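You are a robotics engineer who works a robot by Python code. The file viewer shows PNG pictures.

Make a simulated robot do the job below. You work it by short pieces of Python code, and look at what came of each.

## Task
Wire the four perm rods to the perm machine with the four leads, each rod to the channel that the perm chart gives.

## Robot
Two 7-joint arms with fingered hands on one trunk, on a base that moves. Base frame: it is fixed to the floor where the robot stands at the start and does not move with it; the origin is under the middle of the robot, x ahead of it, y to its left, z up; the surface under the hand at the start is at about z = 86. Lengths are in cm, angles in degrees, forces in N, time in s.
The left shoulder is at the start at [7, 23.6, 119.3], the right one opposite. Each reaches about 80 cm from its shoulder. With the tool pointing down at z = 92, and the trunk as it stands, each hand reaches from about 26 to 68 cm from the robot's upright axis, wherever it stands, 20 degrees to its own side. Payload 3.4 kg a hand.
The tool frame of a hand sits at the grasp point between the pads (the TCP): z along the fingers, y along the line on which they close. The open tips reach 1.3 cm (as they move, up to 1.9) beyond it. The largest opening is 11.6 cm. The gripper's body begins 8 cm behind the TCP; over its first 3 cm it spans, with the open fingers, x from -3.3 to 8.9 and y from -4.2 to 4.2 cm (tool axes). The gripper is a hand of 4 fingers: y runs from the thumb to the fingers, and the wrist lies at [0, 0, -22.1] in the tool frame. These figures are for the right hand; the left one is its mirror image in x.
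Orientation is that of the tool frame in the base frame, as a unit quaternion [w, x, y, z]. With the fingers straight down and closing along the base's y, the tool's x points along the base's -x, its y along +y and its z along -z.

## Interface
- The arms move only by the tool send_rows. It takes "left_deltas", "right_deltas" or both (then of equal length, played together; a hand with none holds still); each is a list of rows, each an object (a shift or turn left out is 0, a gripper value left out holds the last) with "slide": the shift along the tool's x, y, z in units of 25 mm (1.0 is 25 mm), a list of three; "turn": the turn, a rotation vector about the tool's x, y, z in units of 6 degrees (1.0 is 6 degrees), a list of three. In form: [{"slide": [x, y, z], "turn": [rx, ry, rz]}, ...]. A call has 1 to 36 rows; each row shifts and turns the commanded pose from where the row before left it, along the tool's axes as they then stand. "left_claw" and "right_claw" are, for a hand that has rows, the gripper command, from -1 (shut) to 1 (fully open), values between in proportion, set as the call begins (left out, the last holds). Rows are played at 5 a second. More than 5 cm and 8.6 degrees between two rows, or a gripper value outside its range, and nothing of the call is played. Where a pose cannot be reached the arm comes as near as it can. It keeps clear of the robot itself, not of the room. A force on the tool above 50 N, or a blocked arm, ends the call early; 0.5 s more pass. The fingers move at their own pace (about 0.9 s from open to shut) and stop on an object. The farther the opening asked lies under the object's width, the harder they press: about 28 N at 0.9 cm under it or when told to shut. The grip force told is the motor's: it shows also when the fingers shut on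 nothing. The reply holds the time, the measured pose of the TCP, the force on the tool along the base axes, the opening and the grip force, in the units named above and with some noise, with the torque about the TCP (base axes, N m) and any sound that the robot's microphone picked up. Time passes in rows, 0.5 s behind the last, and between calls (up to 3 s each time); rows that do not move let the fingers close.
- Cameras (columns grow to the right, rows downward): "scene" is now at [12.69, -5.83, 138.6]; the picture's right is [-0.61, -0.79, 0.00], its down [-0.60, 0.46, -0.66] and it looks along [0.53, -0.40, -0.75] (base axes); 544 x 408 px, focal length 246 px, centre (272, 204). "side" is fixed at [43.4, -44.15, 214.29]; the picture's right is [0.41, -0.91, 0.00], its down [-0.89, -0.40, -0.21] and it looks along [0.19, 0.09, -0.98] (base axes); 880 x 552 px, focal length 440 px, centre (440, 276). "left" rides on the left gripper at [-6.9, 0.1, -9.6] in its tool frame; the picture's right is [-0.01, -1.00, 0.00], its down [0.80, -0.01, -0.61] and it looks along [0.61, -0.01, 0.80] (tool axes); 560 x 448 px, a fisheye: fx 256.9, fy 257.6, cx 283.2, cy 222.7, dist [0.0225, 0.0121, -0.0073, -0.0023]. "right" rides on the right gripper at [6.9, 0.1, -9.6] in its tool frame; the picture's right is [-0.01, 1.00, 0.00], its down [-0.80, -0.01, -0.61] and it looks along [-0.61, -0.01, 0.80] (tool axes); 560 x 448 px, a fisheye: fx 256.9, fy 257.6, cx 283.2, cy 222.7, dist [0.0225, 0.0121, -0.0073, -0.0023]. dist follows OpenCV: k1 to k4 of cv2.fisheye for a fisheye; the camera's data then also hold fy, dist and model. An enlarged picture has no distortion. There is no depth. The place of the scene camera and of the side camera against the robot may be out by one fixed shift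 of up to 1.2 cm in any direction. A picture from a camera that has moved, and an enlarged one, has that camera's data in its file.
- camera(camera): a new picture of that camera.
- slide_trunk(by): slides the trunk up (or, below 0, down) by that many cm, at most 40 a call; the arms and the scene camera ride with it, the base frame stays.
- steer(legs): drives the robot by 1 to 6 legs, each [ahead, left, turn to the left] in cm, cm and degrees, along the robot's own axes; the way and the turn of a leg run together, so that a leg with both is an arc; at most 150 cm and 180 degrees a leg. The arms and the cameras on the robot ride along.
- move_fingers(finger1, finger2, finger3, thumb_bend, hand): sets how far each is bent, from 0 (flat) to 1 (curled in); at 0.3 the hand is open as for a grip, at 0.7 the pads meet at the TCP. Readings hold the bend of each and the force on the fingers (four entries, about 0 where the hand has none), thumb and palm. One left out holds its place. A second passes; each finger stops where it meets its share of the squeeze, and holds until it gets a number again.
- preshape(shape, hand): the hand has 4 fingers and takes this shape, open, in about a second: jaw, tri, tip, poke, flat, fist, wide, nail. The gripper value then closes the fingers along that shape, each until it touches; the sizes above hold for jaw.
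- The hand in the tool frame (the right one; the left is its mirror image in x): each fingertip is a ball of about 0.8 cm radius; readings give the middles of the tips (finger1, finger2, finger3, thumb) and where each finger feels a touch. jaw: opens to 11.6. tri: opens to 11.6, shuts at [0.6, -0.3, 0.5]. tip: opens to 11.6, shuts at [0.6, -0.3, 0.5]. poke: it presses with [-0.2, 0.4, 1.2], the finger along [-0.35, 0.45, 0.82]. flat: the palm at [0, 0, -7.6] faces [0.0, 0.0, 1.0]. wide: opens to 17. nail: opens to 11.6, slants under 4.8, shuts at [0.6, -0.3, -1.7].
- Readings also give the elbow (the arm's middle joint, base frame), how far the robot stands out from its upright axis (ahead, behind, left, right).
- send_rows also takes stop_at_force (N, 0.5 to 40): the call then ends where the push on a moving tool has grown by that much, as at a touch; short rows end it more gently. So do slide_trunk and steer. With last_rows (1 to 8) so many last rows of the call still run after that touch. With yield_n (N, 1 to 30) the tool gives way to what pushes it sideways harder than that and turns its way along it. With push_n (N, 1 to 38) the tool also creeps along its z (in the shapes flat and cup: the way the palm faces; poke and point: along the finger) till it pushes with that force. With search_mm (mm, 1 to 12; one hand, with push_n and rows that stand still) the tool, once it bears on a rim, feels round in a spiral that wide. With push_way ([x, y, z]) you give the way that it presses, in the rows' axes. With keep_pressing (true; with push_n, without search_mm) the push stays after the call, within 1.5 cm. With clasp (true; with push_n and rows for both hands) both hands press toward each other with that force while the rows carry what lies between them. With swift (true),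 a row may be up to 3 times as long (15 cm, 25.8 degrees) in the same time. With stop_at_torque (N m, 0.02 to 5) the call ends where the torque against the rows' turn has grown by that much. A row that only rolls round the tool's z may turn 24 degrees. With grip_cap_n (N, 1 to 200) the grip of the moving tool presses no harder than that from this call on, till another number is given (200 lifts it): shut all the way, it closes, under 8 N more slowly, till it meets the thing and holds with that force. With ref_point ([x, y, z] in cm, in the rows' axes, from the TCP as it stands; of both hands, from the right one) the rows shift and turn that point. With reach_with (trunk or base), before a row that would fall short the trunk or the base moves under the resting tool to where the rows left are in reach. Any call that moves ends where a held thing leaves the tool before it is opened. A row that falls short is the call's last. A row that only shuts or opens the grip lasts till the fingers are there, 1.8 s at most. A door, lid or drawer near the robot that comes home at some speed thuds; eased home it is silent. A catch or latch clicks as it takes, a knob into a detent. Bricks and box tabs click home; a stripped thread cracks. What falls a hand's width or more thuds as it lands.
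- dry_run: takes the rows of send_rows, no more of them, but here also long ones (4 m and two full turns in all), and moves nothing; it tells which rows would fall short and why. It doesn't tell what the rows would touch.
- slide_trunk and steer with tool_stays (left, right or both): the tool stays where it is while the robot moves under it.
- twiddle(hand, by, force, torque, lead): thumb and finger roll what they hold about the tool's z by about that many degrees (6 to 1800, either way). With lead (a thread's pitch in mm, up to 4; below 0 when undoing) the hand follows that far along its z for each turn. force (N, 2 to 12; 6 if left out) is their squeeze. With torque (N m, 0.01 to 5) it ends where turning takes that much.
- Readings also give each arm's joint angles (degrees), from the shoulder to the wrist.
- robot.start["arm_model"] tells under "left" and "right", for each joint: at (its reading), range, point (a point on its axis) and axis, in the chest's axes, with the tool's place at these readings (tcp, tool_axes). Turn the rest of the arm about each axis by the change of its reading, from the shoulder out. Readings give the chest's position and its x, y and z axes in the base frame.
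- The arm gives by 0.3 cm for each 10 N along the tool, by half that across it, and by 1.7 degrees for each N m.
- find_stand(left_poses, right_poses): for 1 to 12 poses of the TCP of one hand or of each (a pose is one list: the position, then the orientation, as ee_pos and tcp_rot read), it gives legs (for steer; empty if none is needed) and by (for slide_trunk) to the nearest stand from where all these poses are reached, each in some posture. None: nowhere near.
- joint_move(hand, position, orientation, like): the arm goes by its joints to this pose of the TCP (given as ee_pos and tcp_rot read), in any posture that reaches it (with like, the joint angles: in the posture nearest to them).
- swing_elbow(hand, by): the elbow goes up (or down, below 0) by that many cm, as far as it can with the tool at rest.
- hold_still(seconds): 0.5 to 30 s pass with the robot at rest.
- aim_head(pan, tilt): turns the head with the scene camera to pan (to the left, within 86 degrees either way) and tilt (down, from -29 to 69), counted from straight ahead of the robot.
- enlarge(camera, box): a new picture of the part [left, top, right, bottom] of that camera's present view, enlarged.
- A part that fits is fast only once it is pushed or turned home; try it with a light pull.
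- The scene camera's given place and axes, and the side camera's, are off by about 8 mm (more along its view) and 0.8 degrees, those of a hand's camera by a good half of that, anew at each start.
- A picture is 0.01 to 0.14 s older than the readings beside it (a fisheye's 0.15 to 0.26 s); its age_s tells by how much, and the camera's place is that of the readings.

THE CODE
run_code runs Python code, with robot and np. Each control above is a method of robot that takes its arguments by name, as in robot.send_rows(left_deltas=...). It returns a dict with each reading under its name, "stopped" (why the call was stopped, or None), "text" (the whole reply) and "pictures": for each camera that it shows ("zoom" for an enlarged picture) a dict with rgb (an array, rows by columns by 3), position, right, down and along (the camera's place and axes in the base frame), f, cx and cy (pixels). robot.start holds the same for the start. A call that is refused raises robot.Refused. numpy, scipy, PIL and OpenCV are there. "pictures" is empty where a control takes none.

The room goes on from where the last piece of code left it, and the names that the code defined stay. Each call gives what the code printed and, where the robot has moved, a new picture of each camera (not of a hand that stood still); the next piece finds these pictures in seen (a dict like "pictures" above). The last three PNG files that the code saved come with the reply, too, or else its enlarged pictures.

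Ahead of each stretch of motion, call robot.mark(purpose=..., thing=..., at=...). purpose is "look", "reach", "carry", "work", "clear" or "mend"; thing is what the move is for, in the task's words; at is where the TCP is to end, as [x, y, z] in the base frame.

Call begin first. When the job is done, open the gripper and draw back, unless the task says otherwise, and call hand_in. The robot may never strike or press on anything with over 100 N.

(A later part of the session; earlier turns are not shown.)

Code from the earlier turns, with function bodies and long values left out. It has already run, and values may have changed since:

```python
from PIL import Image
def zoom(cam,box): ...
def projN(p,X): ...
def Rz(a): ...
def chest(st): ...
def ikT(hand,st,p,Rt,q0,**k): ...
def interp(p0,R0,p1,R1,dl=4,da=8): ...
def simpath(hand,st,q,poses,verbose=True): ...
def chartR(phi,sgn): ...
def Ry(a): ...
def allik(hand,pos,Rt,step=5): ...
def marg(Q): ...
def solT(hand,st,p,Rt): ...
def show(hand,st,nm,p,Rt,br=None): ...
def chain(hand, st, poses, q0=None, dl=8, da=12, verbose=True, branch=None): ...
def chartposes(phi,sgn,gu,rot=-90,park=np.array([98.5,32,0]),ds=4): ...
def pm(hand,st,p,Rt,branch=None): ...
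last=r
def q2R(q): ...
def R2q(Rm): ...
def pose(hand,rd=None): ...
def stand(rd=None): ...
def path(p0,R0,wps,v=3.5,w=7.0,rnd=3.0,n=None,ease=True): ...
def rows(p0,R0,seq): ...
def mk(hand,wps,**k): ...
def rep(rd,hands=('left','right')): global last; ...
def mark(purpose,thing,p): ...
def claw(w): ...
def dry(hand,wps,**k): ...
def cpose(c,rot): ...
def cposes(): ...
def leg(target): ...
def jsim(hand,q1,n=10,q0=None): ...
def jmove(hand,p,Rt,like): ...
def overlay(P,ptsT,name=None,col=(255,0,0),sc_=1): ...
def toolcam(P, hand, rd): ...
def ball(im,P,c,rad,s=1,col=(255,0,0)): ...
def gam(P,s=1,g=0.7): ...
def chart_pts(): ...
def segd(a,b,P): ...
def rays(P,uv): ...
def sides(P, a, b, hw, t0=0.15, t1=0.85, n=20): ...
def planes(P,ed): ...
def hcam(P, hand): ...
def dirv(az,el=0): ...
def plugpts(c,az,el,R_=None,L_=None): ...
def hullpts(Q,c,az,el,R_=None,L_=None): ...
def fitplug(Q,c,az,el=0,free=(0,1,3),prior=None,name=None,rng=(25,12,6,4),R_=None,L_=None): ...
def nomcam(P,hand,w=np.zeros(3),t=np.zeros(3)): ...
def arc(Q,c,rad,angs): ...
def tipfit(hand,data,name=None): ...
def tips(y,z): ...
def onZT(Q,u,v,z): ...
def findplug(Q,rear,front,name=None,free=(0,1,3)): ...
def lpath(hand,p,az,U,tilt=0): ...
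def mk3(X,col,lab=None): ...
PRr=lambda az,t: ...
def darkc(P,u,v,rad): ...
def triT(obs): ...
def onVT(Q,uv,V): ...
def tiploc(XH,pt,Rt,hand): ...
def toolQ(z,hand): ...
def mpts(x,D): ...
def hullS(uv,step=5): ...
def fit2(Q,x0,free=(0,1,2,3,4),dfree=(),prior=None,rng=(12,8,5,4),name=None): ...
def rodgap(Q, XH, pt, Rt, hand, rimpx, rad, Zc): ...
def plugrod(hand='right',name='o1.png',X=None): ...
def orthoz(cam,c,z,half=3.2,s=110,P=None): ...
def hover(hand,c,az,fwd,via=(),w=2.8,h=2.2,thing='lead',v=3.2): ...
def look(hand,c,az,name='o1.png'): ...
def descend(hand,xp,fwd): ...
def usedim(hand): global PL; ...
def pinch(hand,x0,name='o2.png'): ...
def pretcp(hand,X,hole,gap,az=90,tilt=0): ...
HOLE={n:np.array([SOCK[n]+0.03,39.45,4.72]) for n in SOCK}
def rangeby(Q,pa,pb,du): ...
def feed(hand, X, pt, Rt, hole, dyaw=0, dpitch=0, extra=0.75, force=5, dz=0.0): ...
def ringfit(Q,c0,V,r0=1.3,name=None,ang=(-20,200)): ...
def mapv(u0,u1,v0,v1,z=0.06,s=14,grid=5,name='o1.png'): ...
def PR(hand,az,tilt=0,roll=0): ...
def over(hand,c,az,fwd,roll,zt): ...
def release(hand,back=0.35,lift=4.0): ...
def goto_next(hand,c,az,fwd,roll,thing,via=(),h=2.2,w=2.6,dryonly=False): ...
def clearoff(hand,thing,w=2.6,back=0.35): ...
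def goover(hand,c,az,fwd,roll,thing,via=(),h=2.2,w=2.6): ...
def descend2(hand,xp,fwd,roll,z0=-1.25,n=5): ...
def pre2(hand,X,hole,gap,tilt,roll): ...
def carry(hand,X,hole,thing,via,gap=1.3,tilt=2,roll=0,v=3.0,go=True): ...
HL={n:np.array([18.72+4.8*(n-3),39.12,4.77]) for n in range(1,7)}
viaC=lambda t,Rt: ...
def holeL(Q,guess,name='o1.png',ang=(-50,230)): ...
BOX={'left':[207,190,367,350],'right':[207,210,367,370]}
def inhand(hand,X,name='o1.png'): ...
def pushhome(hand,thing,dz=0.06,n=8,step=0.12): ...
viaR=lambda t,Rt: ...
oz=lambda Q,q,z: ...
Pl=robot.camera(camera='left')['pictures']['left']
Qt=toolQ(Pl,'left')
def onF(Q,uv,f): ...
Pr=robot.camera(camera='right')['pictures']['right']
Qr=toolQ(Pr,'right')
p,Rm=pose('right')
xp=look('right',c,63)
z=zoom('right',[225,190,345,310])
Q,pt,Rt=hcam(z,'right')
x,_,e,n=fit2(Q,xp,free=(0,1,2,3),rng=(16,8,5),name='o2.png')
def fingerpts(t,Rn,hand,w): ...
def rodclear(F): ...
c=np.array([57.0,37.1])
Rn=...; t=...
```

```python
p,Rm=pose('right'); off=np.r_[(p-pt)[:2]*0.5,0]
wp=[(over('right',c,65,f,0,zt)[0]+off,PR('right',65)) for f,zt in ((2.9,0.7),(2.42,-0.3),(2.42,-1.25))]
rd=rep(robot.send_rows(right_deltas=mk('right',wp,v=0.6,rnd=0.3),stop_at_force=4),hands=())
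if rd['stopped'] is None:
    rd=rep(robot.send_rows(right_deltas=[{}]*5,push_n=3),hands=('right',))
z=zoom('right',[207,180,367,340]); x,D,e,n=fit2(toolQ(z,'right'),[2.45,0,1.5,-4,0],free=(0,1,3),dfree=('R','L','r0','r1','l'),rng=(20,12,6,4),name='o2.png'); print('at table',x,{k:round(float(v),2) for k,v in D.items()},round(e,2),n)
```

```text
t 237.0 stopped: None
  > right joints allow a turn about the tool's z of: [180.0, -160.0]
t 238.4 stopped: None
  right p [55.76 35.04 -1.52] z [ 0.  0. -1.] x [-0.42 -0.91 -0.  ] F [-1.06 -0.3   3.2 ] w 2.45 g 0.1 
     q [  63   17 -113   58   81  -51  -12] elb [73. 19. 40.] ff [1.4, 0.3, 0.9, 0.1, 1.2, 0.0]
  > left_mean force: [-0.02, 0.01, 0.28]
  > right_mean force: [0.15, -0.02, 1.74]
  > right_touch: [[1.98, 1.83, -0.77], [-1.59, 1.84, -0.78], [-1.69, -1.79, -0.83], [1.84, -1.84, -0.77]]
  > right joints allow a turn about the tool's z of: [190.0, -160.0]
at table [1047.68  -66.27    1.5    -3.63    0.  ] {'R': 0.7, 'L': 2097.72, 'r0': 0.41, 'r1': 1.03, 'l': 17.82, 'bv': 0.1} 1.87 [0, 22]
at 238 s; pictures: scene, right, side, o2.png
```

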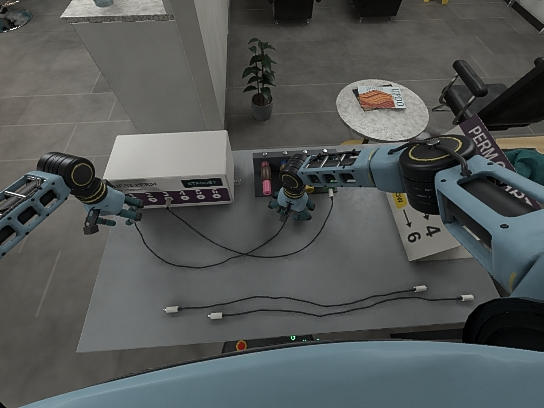

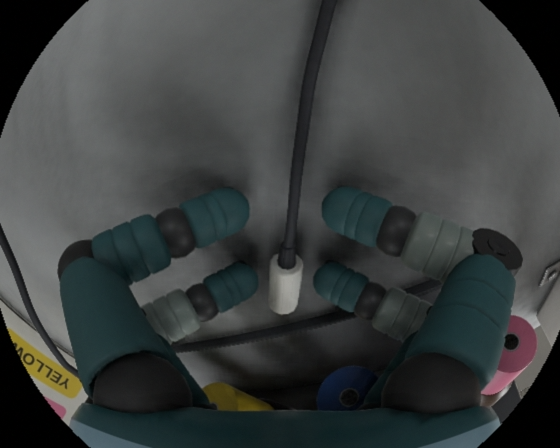

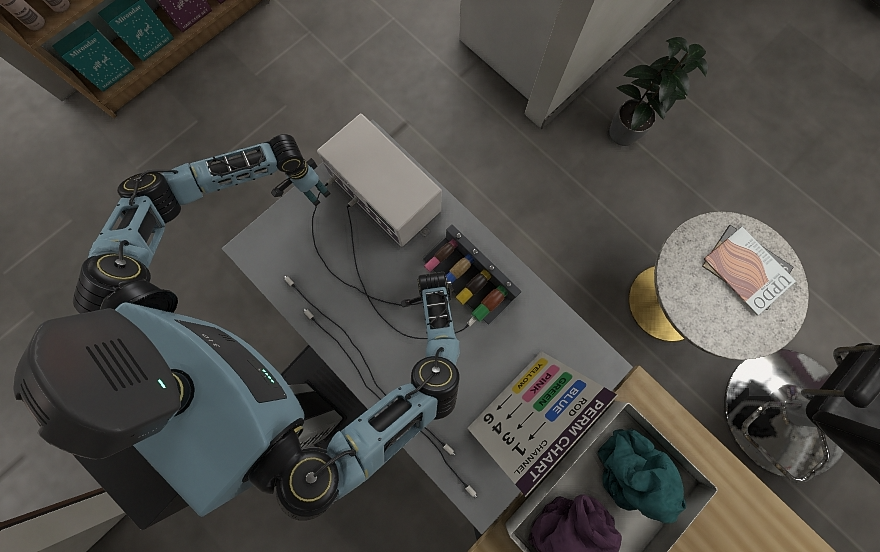

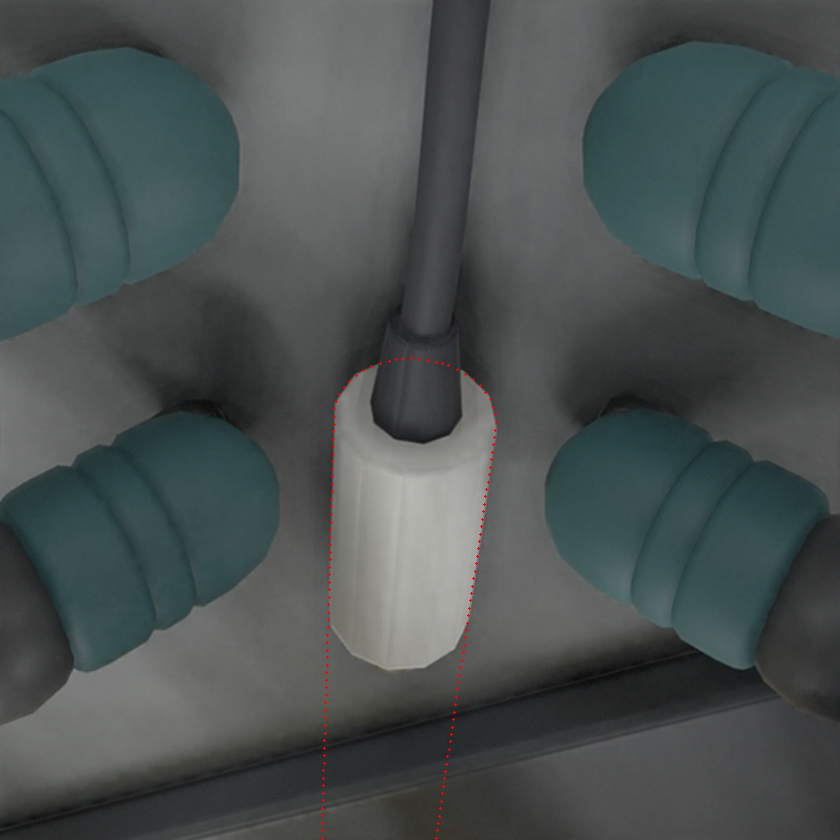

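```python
usedim('right')
rd=rep(robot.send_rows(right_deltas=[{}]*3,right_claw=claw(0.55),grip_cap_n=7,push_n=2.5),hands=('right',))
rd=rep(robot.send_rows(right_deltas=[{}]*3,right_claw=claw(0.55),grip_cap_n=28),hands=('right',))
z=zoom('right',BOX['right']); X,_,e,n=fit2(toolQ(z,'right'),[2.45,0,1.52,-3,0],prior={0:.5,2:.15,4:8},rng=(16,10,6,4),name='o1.png'); print(X,e,n, last['right_fingertips'])
```

```text
t 239.7 stopped: None
  right p [55.95 34.98 -1.6 ] z [ 0.  0. -1.] x [-0.42 -0.91 -0.  ] F [ 0.29 -0.75  0.1 ] w 0.96 g 6.8 
     q [  63   17 -113   58   81  -51  -11] elb [73. 18. 40.] ff [0.0, 5.5, 5.7, 0.1, 0.0, 0.0]
  > left_mean force: [-0.05, 0.26, 0.11]
  > right_mean force: [0.18, 0.09, 2.16]
  > right_touch: [-, [-1.79, 0.66, -1.73], [-1.94, -0.73, -1.65], -]
  > right joints allow a turn about the tool's z of: [190.0, -160.0]
t 241.0 stopped: None
  right p [55.85 34.97 -1.48] z [ 0.    0.01 -1.  ] x [-0.42 -0.91 -0.01] F [-0.02 -0.22  3.4 ] w 0.56 g 1.4 
     q [  63   17 -113   58   81  -51  -11] elb [73. 19. 40.] ff [0.0, 7.5, 6.4, 0.0, 0.1, 0.0]
  > left_mean force: [0.0, 0.13, 0.19]
  > right_mean force: [0.32, -0.21, 1.86]
  > right_touch: [-, [-1.74, 0.8, -1.41], [-1.92, -0.62, -1.58], -]
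  > right joints allow a turn about the tool's z of: [190.0, -160.0]
[ 2.41  0.02  1.49 -1.54 -0.36] 0.46554890374915947 [49, 32] [[1.9, 0.94, -1.84], [-1.94, 1.32, -1.67], [-1.88, -1.26, -1.74], [1.88, -0.95, -1.75]]
at 241 s; pictures: scene, right, side, o1.png
```

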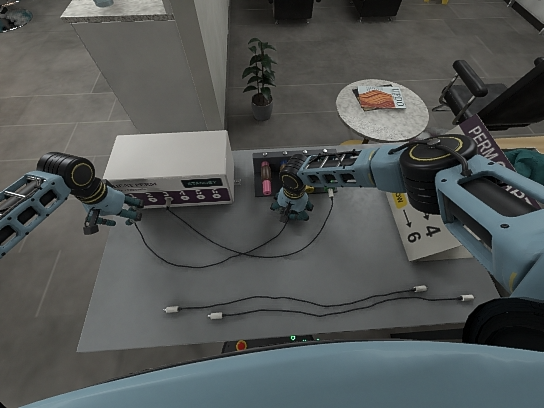

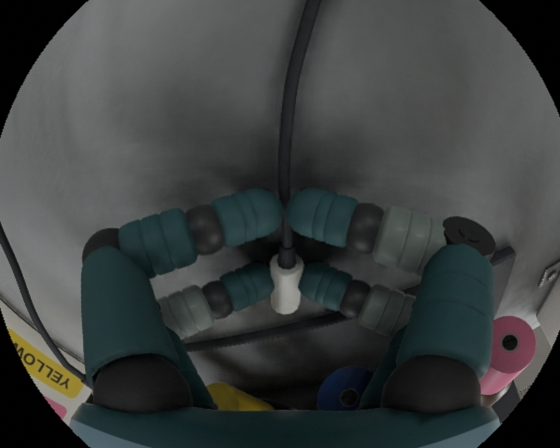

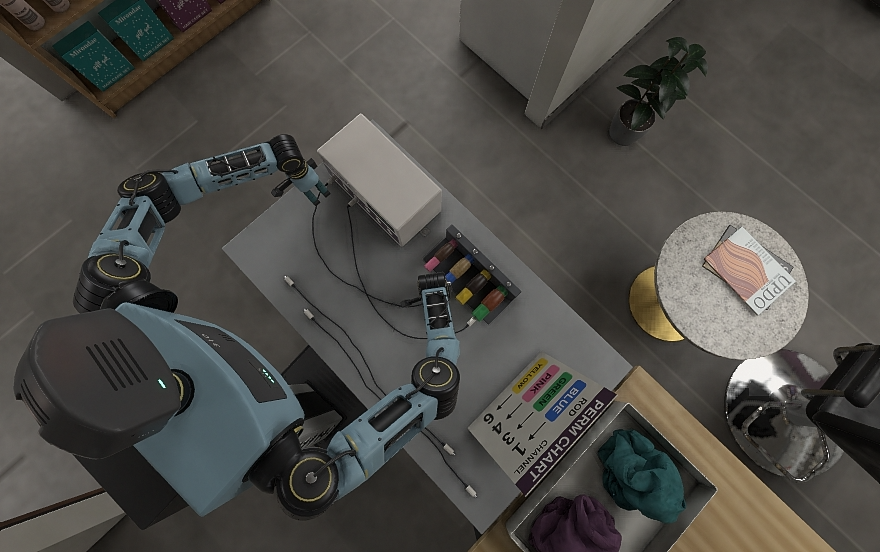

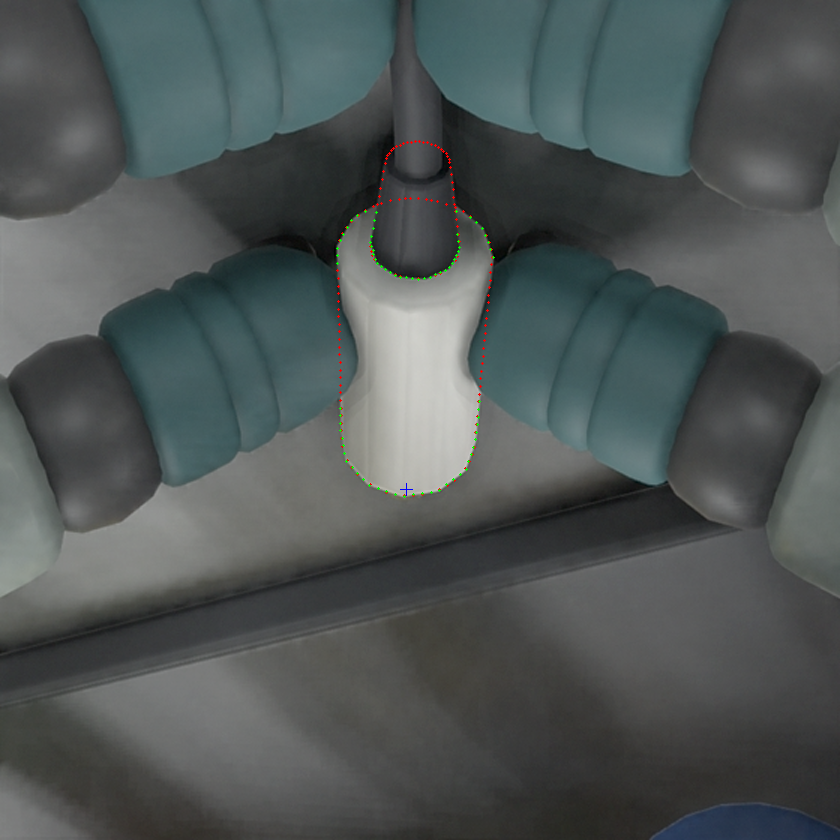

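```python
p,Rm=pose('right'); Xc=X.copy(); Xc[2]=1.3; Xc[4]=1.0
t,Rn=pre2('right',Xc,np.array([55.2,39.35,4.76]),1.3,0,0)
seq=[(p+[0,0,0.4],Rm)]+path(p+[0,0,0.4],Rm,[(p+[0,0,1.3]-dirv(65)*1.3,Rm),(t+[-0.1,-0.4,-1.0],PR('right',82)),(t,Rn)],v=1.0,w=5,rnd=0.6)
print(len(seq),min(min(rodclear(fingerpts(a,b,'right',0.6)).values()) for a,b in seq))
mark('carry','second lead, plug to the blue rod',t+[0,2.2,0])
rd=rep(robot.send_rows(right_deltas=rows(p,Rm,seq)+[{},{}]),hands=('right',))
X,Q,pt,Rt,tip=inhand('right',Xc,'o2.png')
g=projN(Q,np.array([55.2,39.35,4.76])); uv,r_=darkc(Q,g[0],g[1],20); h=onVT(Q,uv,39.35); print(g*1.5,uv*1.5,r_,h)
```

```text
10 0.26
t 243.7 stopped: None
  right p [55.23 33.22  3.37] z [-0. -0. -1.] x [ 0.02 -1.    0.  ] F [-0.08 -0.35  0.4 ] w 0.62 g 0.1 
     q [  70   24 -114   75   78  -55  -28] elb [77. 19. 43.] ff [0.0, 8.7, 8.9, 0.0, 0.1, 0.0]
  > left_mean force: [-0.21, -0.12, -0.07]
  > right_mean force: [0.03, 0.02, 0.25]
  > right_touch: [-, [-1.76, 0.6, -1.49], [-1.95, -0.72, -1.49], -]
  > right joints allow a turn about the tool's z of: [200.0, -140.0]
in hand [ 2.41  0.01  1.38 -1.56  0.41] 0.28 [24, 59] tcp [55.34 33.13  3.36] tip [55.31 37.93  4.75] [0.01 1.   0.01]
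[413.06 551.48] [417.22 549.07] 18.25642288780246 [55.15 39.35  4.73]
at 244 s; pictures: scene, right, side, o2.png
```

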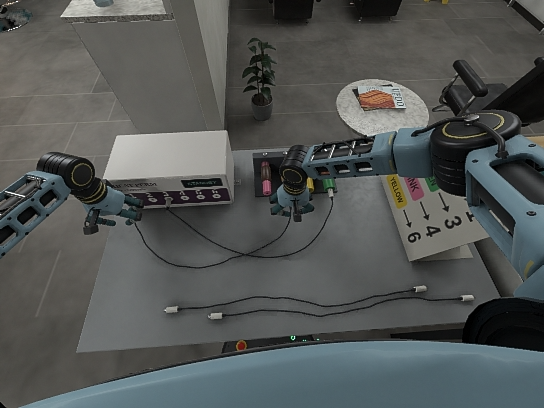

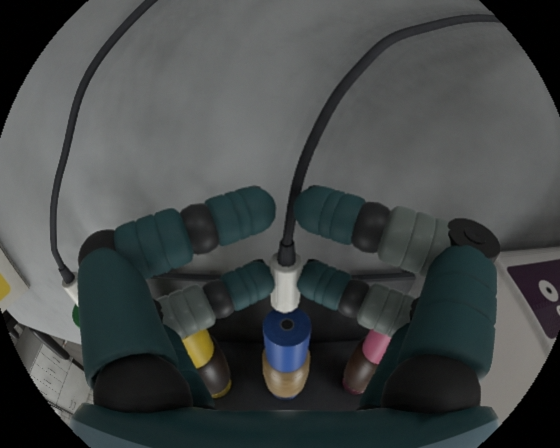

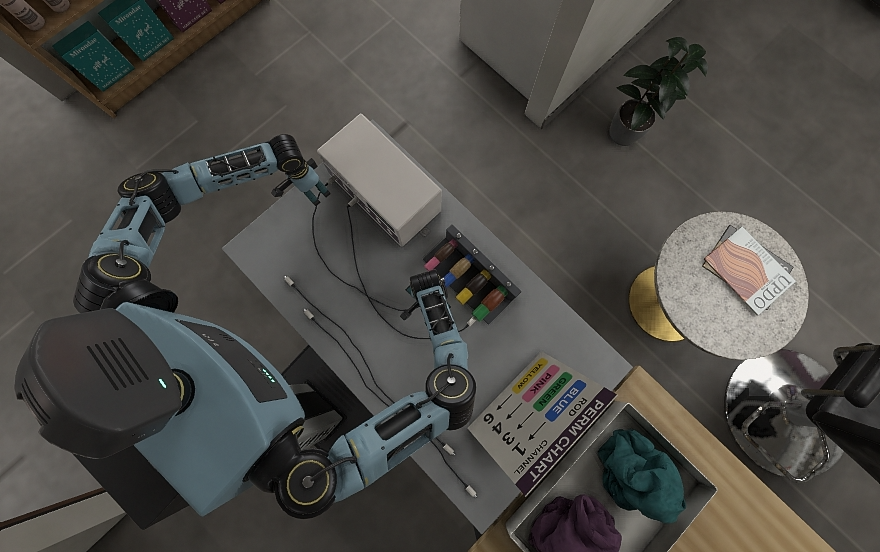

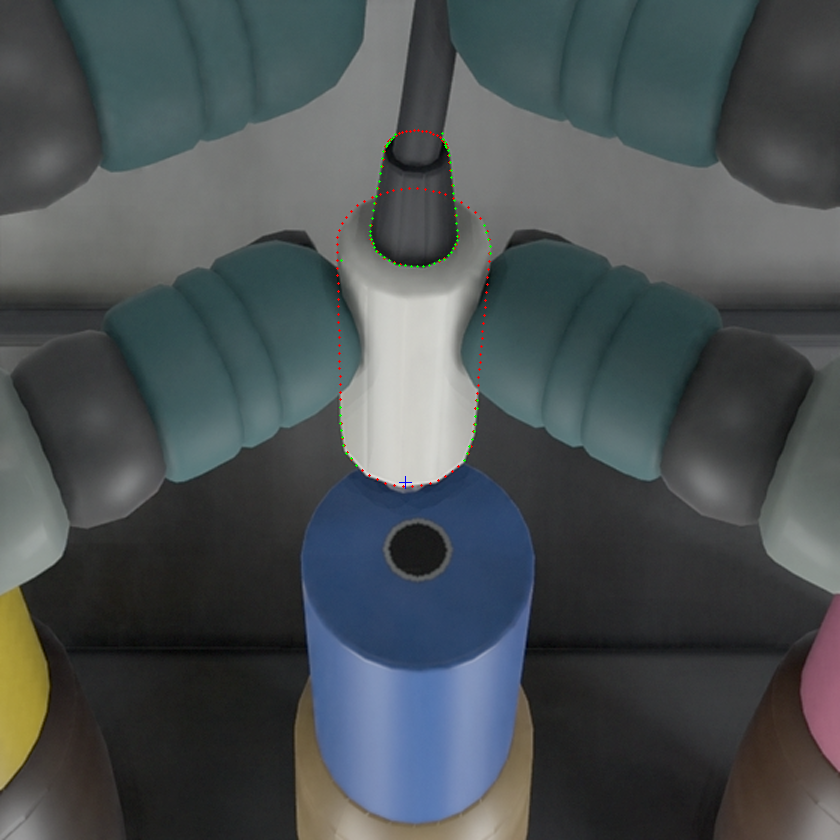

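```python
mark('work','second lead, plug into the blue rod',pose('right')[0]+[-0.15,2.3,0])
feed('right',X,pt,Rt,h,dyaw=0.3,dpitch=0,extra=0.35,force=4.5,dz=0.09)
X,Q,pt,Rt,tip=inhand('right',X,'o1.png'); print('depth',tip-h)
if tip[1]-h[1]>0.15 and np.abs((tip-h)[[0,2]]).max()<0.22 and abs(X[4])<6 and X[2]>1.15 and min(last['right_finger forces'][1:3])>8:
    pushhome('right','second lead, plug into the blue rod')
    X,Q,pt,Rt,tip=inhand('right',X,'o2.png'); print('depth',tip-h)
```

```text
shift [-0.16  1.42  0.07]
t 246.2 stopped: stopped in row 10 (right hand): the force on the tool changed by as much as was asked; the commanded pose now lies on the row's line, as far along as the tool got
  right p [55.09 34.82  3.35] z [-0.  0. -1.] x [ 0.02 -1.   -0.  ] F [ 1.15 -1.59  1.2 ] w 0.6 g 0.0 
     q [  70   21 -113   70   81  -55  -32] elb [75. 20. 43.] ff [0.1, 13.3, 13.7, 0.1, 0.1, 0.1]
  > right_touch: [-, [-1.78, 0.69, -1.49], [-1.9, -0.7, -1.47], -]
  > right joints allow a turn about the tool's z of: [210.0, -140.0]
  > stopped in row 10 (right hand): the force on the tool changed by as much as was asked; the commanded pose now lies on the row's line, as far along as the tool got
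in hand [ 2.39  0.    1.39 -2.7   3.48] 0.28 [22, 59] tcp [55.21 34.73  3.28] tip [55.22 39.51  4.81] [0.02 1.   0.06]
depth [0.07 0.16 0.08]
t 248.4 stopped: None
  right p [55.29 35.51  3.41] z [-0.  0. -1.] x [ 0.02 -1.   -0.  ] F [-0.14 -9.06  0.9 ] w 0.6 g 0.1 
     q [  70   20 -113   67   82  -56  -34] elb [75. 20. 43.] ff [0.0, 17.0, 16.6, 0.0, 0.1, 0.0]
  > left_mean force: [-0.22, 0.05, -0.4]
  > right_mean force: [-8.73, 3.49, 0.69]
  > right_touch: [-, [-1.72, 0.69, -1.58], [-1.96, -0.7, -1.44], -]
  > right joints allow a turn about the tool's z of: [210.0, -130.0]
  > heard: snap
in hand [ 2.33  0.02  1.37 -1.75  2.09] 0.29 [21, 59] tcp [55.24 35.41  3.32] tip [55.18 40.13  4.78] [0.01 1.   0.04]
depth [0.03 0.78 0.05]
at 248 s; pictures: scene, right, side, o1.png, o2.png
```

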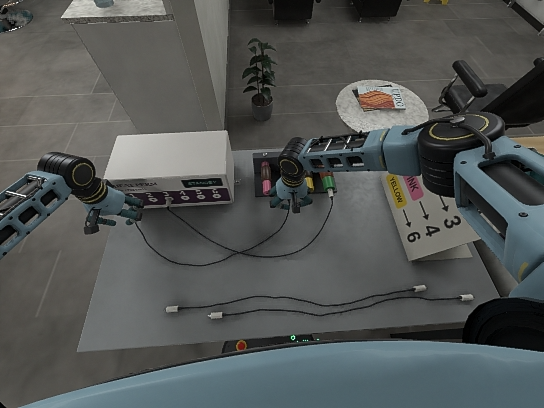

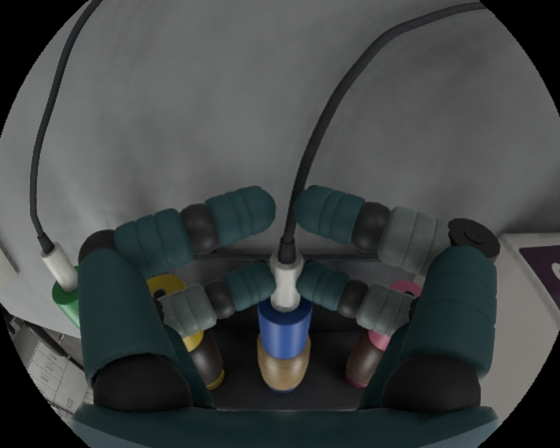

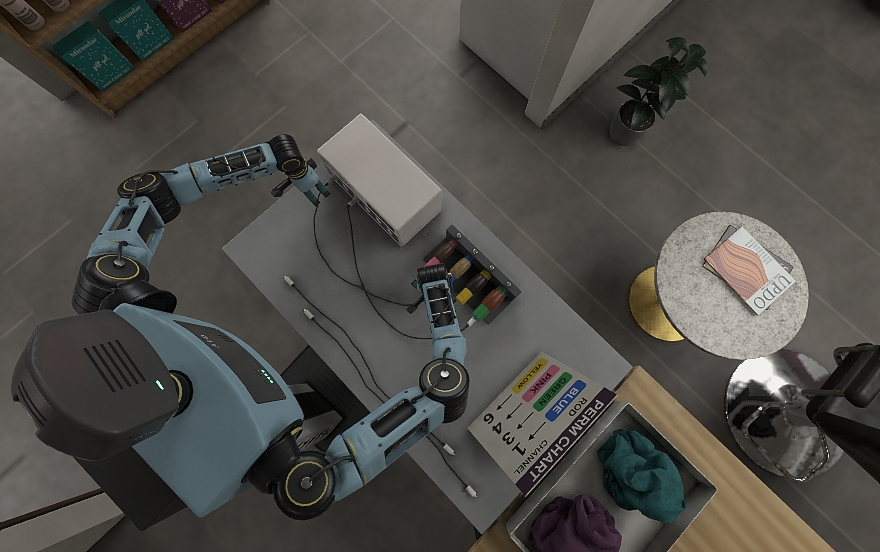

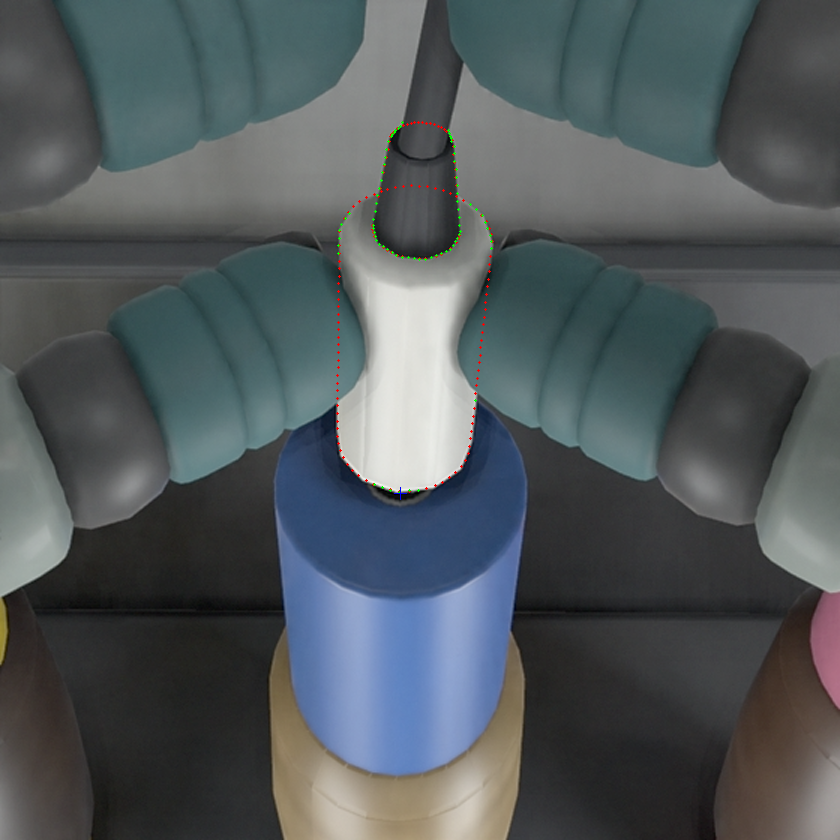

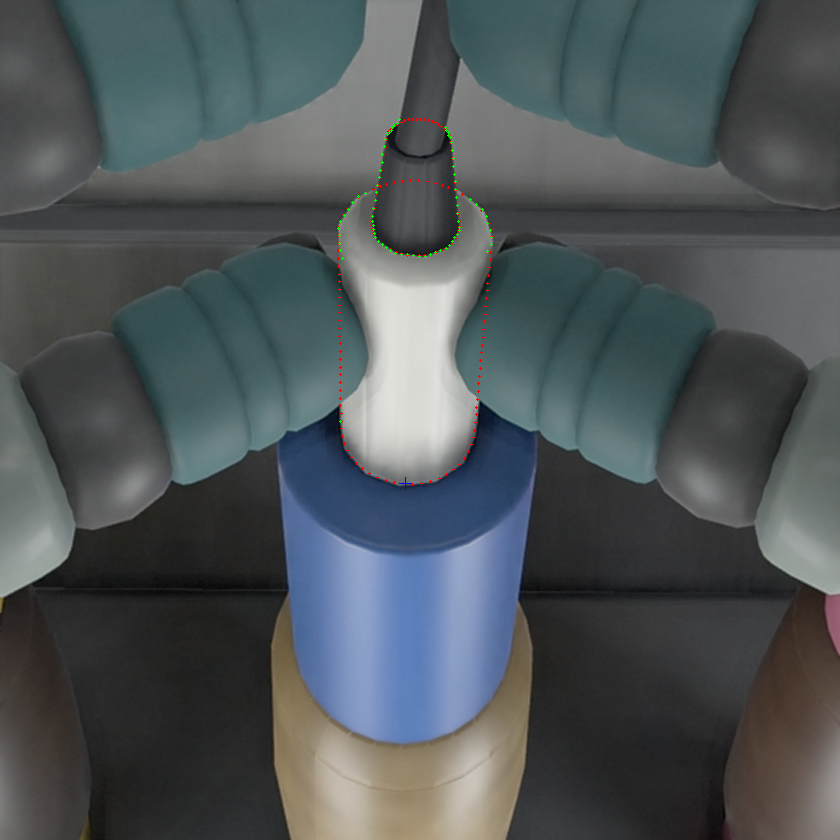

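```python
for k in ('pink','blue','yellow','green'): HOLE[k]=np.array([HOLE[k][0],39.25,4.78])
clearoff('right','second lead, plug in the blue rod')
xp=goover('left',np.array([22.2,8.1]),180,2.35,0,'third lead, machine plug',via=[(np.array([13,24,8.0]),PR('left',110))])
z=zoom('left',[225,165,345,285]); Q,pt,Rt=hcam(z,'left')
x,_,e,n=fit2(Q,xp,free=(0,1,2,3),rng=(16,8,5),name='o2.png'); print(x,e,n,pt)
Image.fromarray(orthoz('side',(55.2,37.3),4.85)).save('o3.png')
```

```text
t 250.2 stopped: None
  > right joints allow a turn about the tool's z of: [200.0, -150.0]
t 254.1 stopped: None
  left p [24.57  7.91  1.99] z [-0.  0. -1.] x [-1.  0.  0.] F [-0.65 -0.25 -0.2 ] w 2.57 g 0.1 
     q [ -7  51 -49 121  25 -76  52] elb [  3. -11.  34.] ff [0.0, 0.0, 0.0, 0.1, 0.0, 0.0]
  > left_mean force: [0.47, -0.23, -0.64]
  > right_mean force: [0.04, 0.01, -0.12]
  > left joints allow a turn about the tool's z of: [270.0, -170.0]
plug [ 22.17   8.22   0.06 180.56   0.  ] 0.47 [77, 49] tcp(pic) [24.71  7.89  2.03]
[ 22.07   8.22  -0.05 180.62   0.  ] 0.26272774639167146 [100, 53] [24.71  7.89  2.03]
at 254 s; pictures: scene, right, left, side, o1.png, o2.png, o3.png
```

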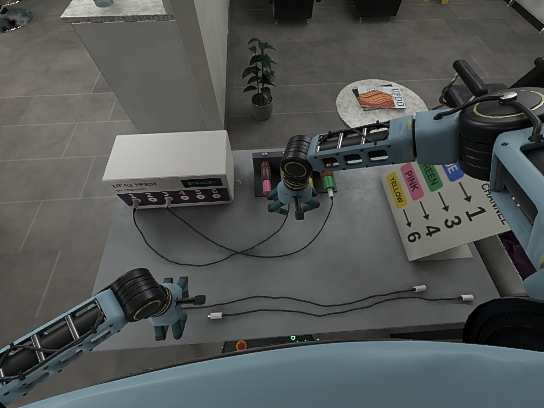

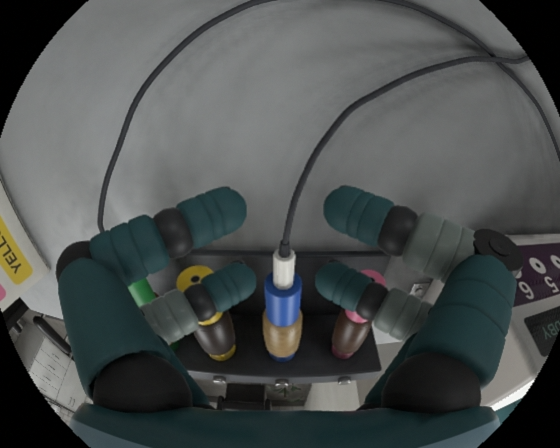

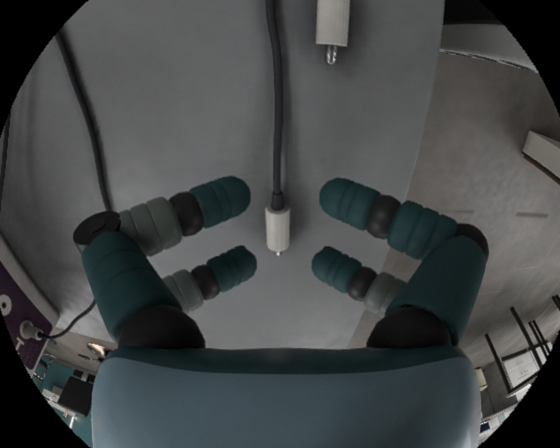

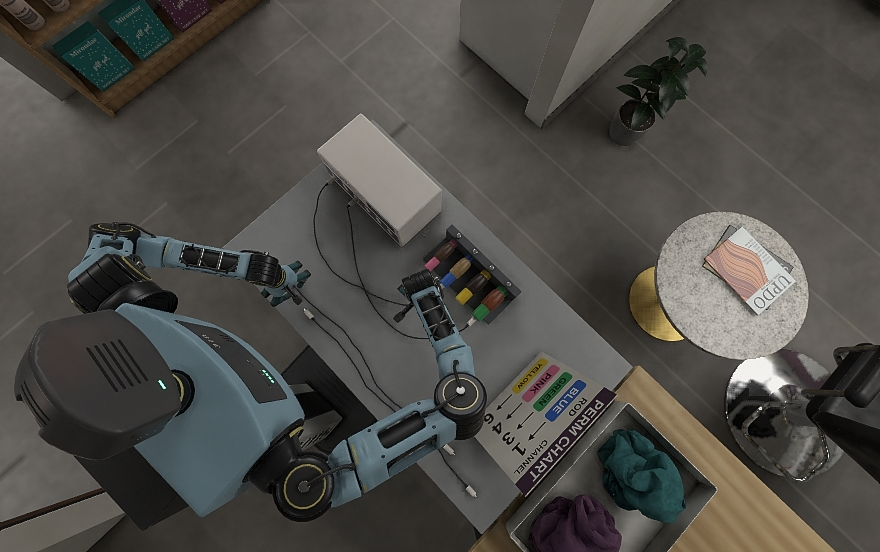

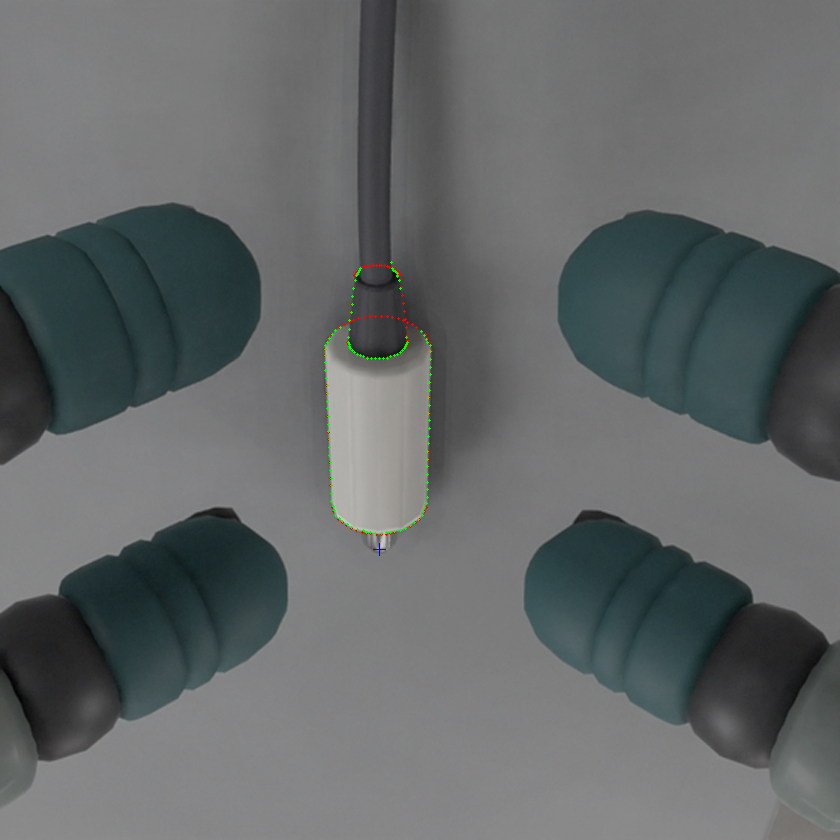

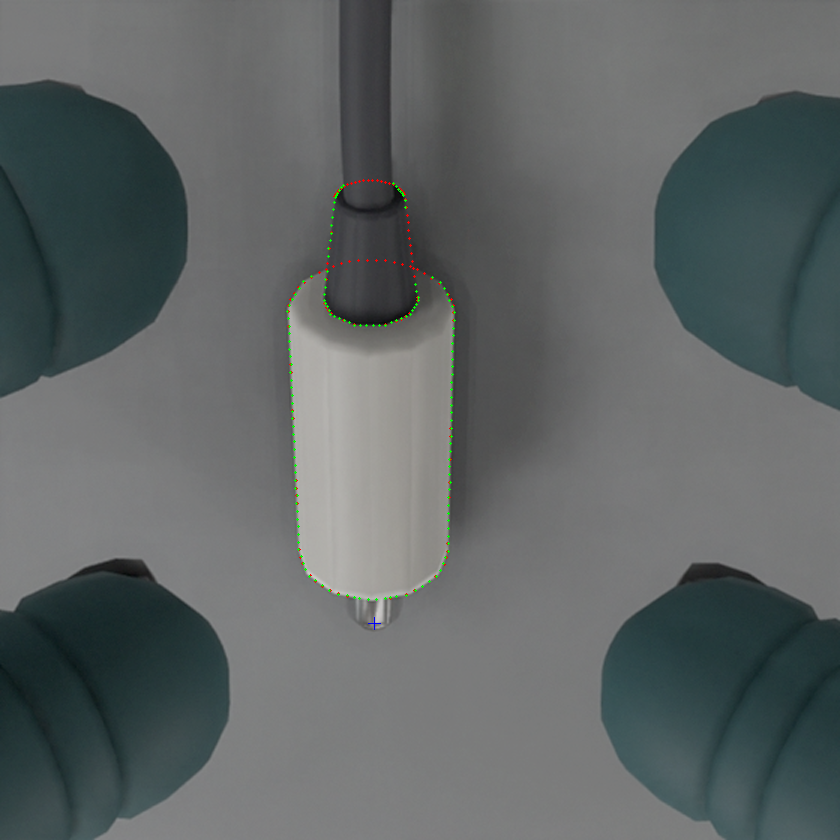

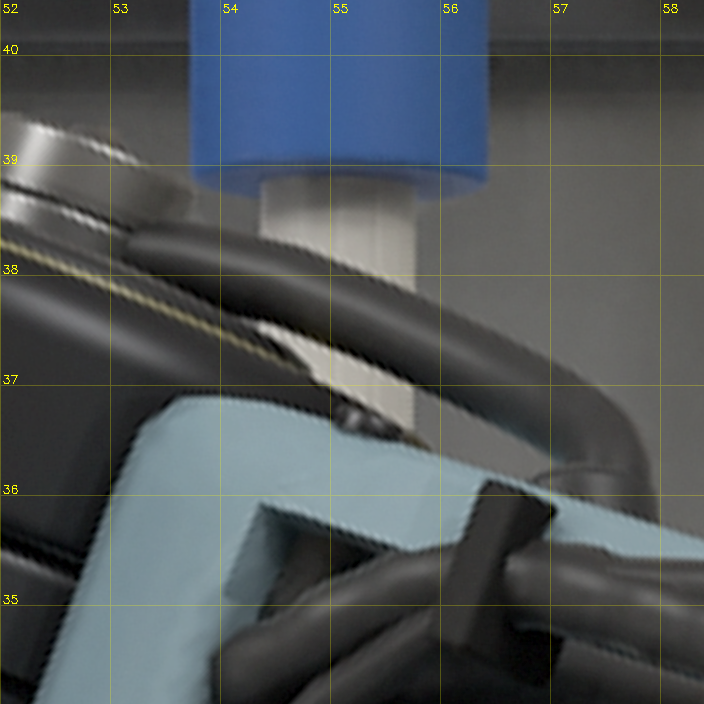

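```python
def descend3(hand,xp,fwd,roll=0,z0=-1.25,n=5):
    Q,pt,Rt=hcam(zoom(hand,[197,135,377,315]),hand); p,Rm=pose(hand)
    t,Rn=over(hand,xp,xp[3],fwd,roll,0.0); t[:2]+=(p-pt)[:2]
    rep(robot.send_rows(**{hand+'_deltas':mk(hand,[(t+[0,0,0.8],Rn),(t+[0,0,z0],Rn)],v=1.1,rnd=0.4)}),hands=())
    rd=rep(robot.send_rows(**{hand+'_deltas':[{}]*n,'push_n':3}),hands=(hand,))
    z=zoom(hand,[207,180,367,340]); x,_,e,n=fit2(toolQ(z,hand),[fwd,0,1.5,0,0],free=(0,1,3),rng=(20,12,6,4),name='o1.png'); print('at table',x,round(e,2),n)
    touch=sum(q is not None for q in rd[hand+'_touch'])
    return x,(touch>=2 and abs(x[0]-fwd)<0.4 and abs(x[1])<0.35 and abs(x[3])<6 and pose(hand)[0][2]<-1.3)
def pinch2(hand,x0):
    rep(robot.send_rows(**{hand+'_deltas':[{}]*3,hand+'_claw':claw(0.55),'grip_cap_n':7,'push_n':2.5}),hands=())
    rd=rep(robot.send_rows(**{hand+'_deltas':[{}]*2,hand+'_claw':claw(0.55),'grip_cap_n':28}),hands=(hand,))
    z=zoom(hand,BOX[hand]); X,_,e,n=fit2(toolQ(z,hand),x0,prior={0:.5,2:.15,4:8},rng=(16,10,6,4),name='o1.png'); print('in hand',X,round(e,2),n)
    return X,(abs(X[0]-x0[0])<0.35 and abs(X[1])<0.3 and 1.15<X[2]<1.8 and abs(X[3])<8 and min(rd[hand+'_finger forces'][1:3])>4)
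viaA=lambda t,Rt:[(np.array([23.5,20,5.8]),PR('left',125)),(t+[0,-6,1.8],Rt)]
carry('left',np.array([2.4,0,1.3,0,0]),HL[4],'x',viaA,tilt=1,go=False)
xt,ok=descend3('left',np.array([22.1,8.22,0.06,180.6,0]),2.35); print(ok)
if ok:
    X,ok=pinch2('left',xt); print(ok)
    if ok:
        Xc=X.copy(); Xc[2]=1.3; Xc[4]=1.0
        carry('left',Xc,HL[4],'third lead, plug to channel 4',viaA,tilt=1)
        X,Q,pt,Rt,tip=inhand('left',Xc,'o2.png')
        c,h=holeL(Q,HL[4],name='o3.png')
```

```text
22 every row is in reach
left fingertips at the last pose, as n [23.52 33.08  3.39]
t 255.7 stopped: None
  > left joints allow a turn about the tool's z of: [270.0, -170.0]
t 256.9 stopped: None
  left p [24.4   8.34 -1.56] z [-0.  0. -1.] x [-1.   -0.01  0.  ] F [-0.82 -0.64 -0.1 ] w 2.57 g 0.3 
     q [ -6  48 -50 113  24 -71  50] elb [  4. -11.  33.] ff [0.0, 0.1, 0.1, 0.1, 0.5, 0.1]
  > left_mean force: [0.06, -0.05, 0.25]
  > left_touch: [-, -, -, [-1.95, -1.93, -0.84]]
  > right_mean force: [-0.12, 0.01, -0.01]
  > left joints allow a turn about the tool's z of: [270.0, -170.0]
at table [2.13 0.1  1.5  0.32 0.  ] 0.57 [85, 32]
False
at 257 s; pictures: scene, left, side, o1.png
```

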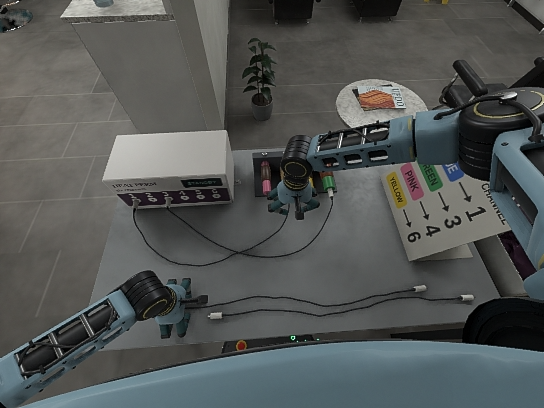

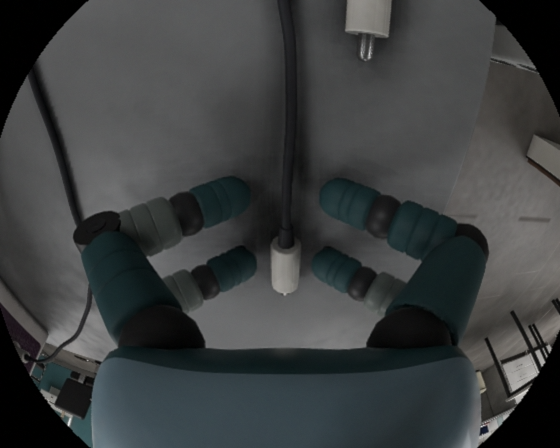

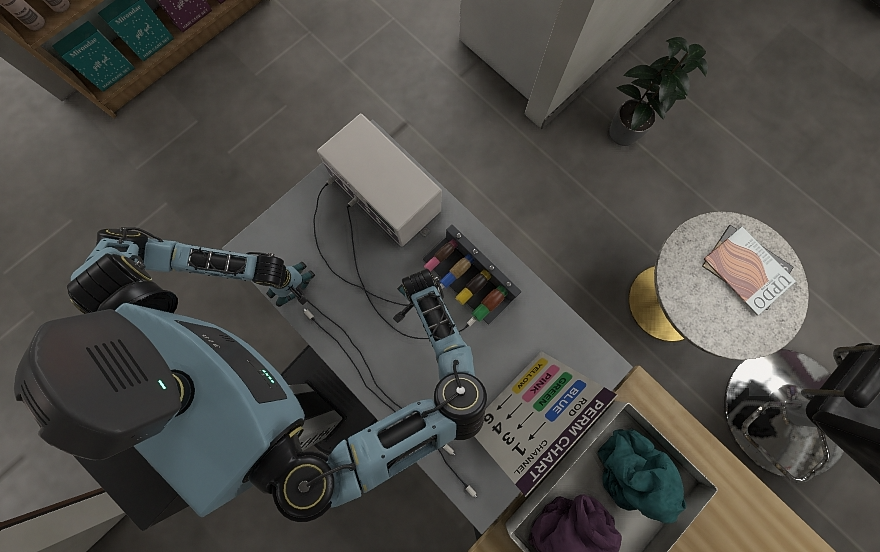

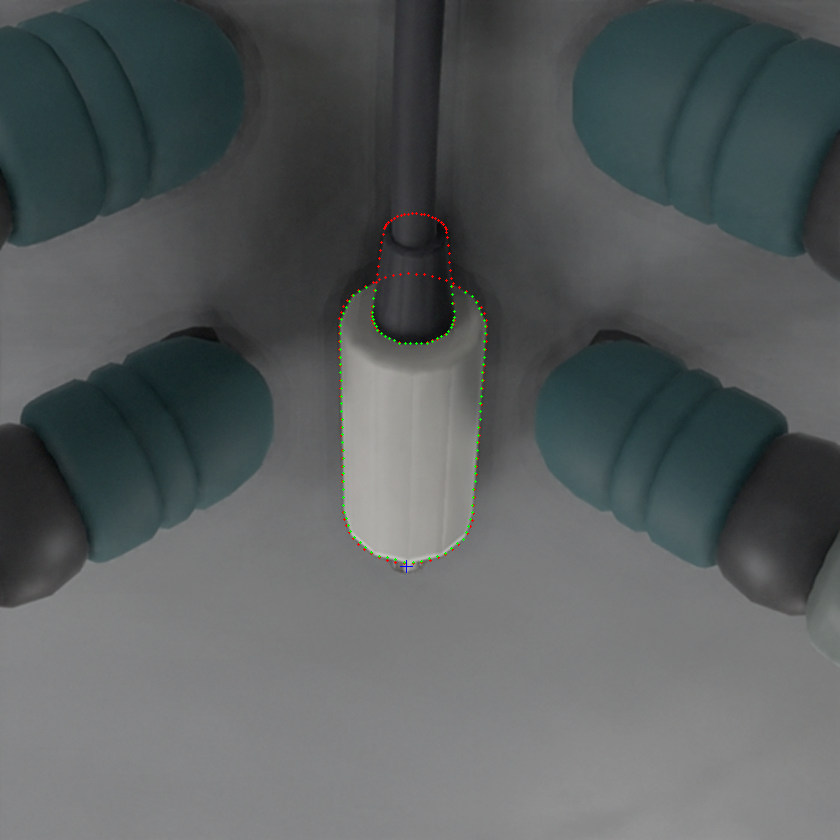

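```python
X,ok=pinch2('left',xt); print(ok)
if ok:
    Xc=X.copy(); Xc[2]=1.3; Xc[4]=1.0
    carry('left',Xc,HL[4],'third lead, plug to channel 4',viaA,tilt=1.5)
    X,Q,pt,Rt,tip=inhand('left',Xc,'o2.png')
    c,h=holeL(Q,HL[4],name='o3.png')
```

```text
t 258.8 stopped: None
  > left_mean force: [-0.07, 0.48, 1.23]
  > left_touch: [-, [1.89, 0.69, -1.7], [1.89, -0.72, -1.54], -]
  > right_mean force: [0.11, 0.02, 0.05]
  > left joints allow a turn about the tool's z of: [270.0, -170.0]
t 259.8 stopped: None
  left p [24.37  8.41 -1.47] z [-0.  0. -1.] x [-1.   -0.01  0.  ] F [-0.47 -0.18  4.6 ] w 0.65 g 4.1 
     q [ -6  48 -50 113  24 -71  50] elb [  4. -11.  33.] ff [0.0, 9.7, 10.8, 0.1, 0.1, 0.0]
  > left_mean force: [-0.4, -0.25, 4.34]
  > left_touch: [-, [1.84, 0.73, -1.59], [1.86, -0.78, -1.47], -]
  > right_mean force: [-0.01, 0.07, -0.09]
  > left joints allow a turn about the tool's z of: [270.0, -170.0]
in hand [ 2.29  0.03  1.5  -0.5   0.11] 0.28 [51, 31]
True
22 every row is in reach
left fingertips at the last pose, as n [23.56 33.2   3.31]
t 260.7 stopped: stopped in row 3 (left hand): the held thing left the tool; the commanded pose is now the measured one
  left p [24.35  8.4  -1.27] z [-0.  0. -1.] x [-1.   -0.01  0.  ] F [-0.01 -0.54 -0.1 ] w 0.57 g 0.2 
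     q [ -6  48 -50 113  24 -71  50] elb [  4. -11.  33.] ff [0.0, 3.4, 3.4, 0.0, 0.0, 0.0]
  > left_touch: [-, [1.87, 0.78, -1.5], [1.86, -0.72, -1.53], -]
  > left joints allow a turn about the tool's z of: [270.0, -170.0]
  > stopped in row 3 (left hand): the held thing left the tool; the commanded pose is now the measured one
in hand [ 2.29  0.03  1.3  -0.06  0.31] 0.27 [53, 40] tcp [24.5   8.29 -1.37] tip [19.85  8.24 -0.05] [-1.   -0.01  0.01]
ring [23.66 39.12  4.62] 1.202 2.96 -> by size [23.53 39.63  4.55]
at 261 s; pictures: scene, left, side, o1.png, o2.png, o3.png
```

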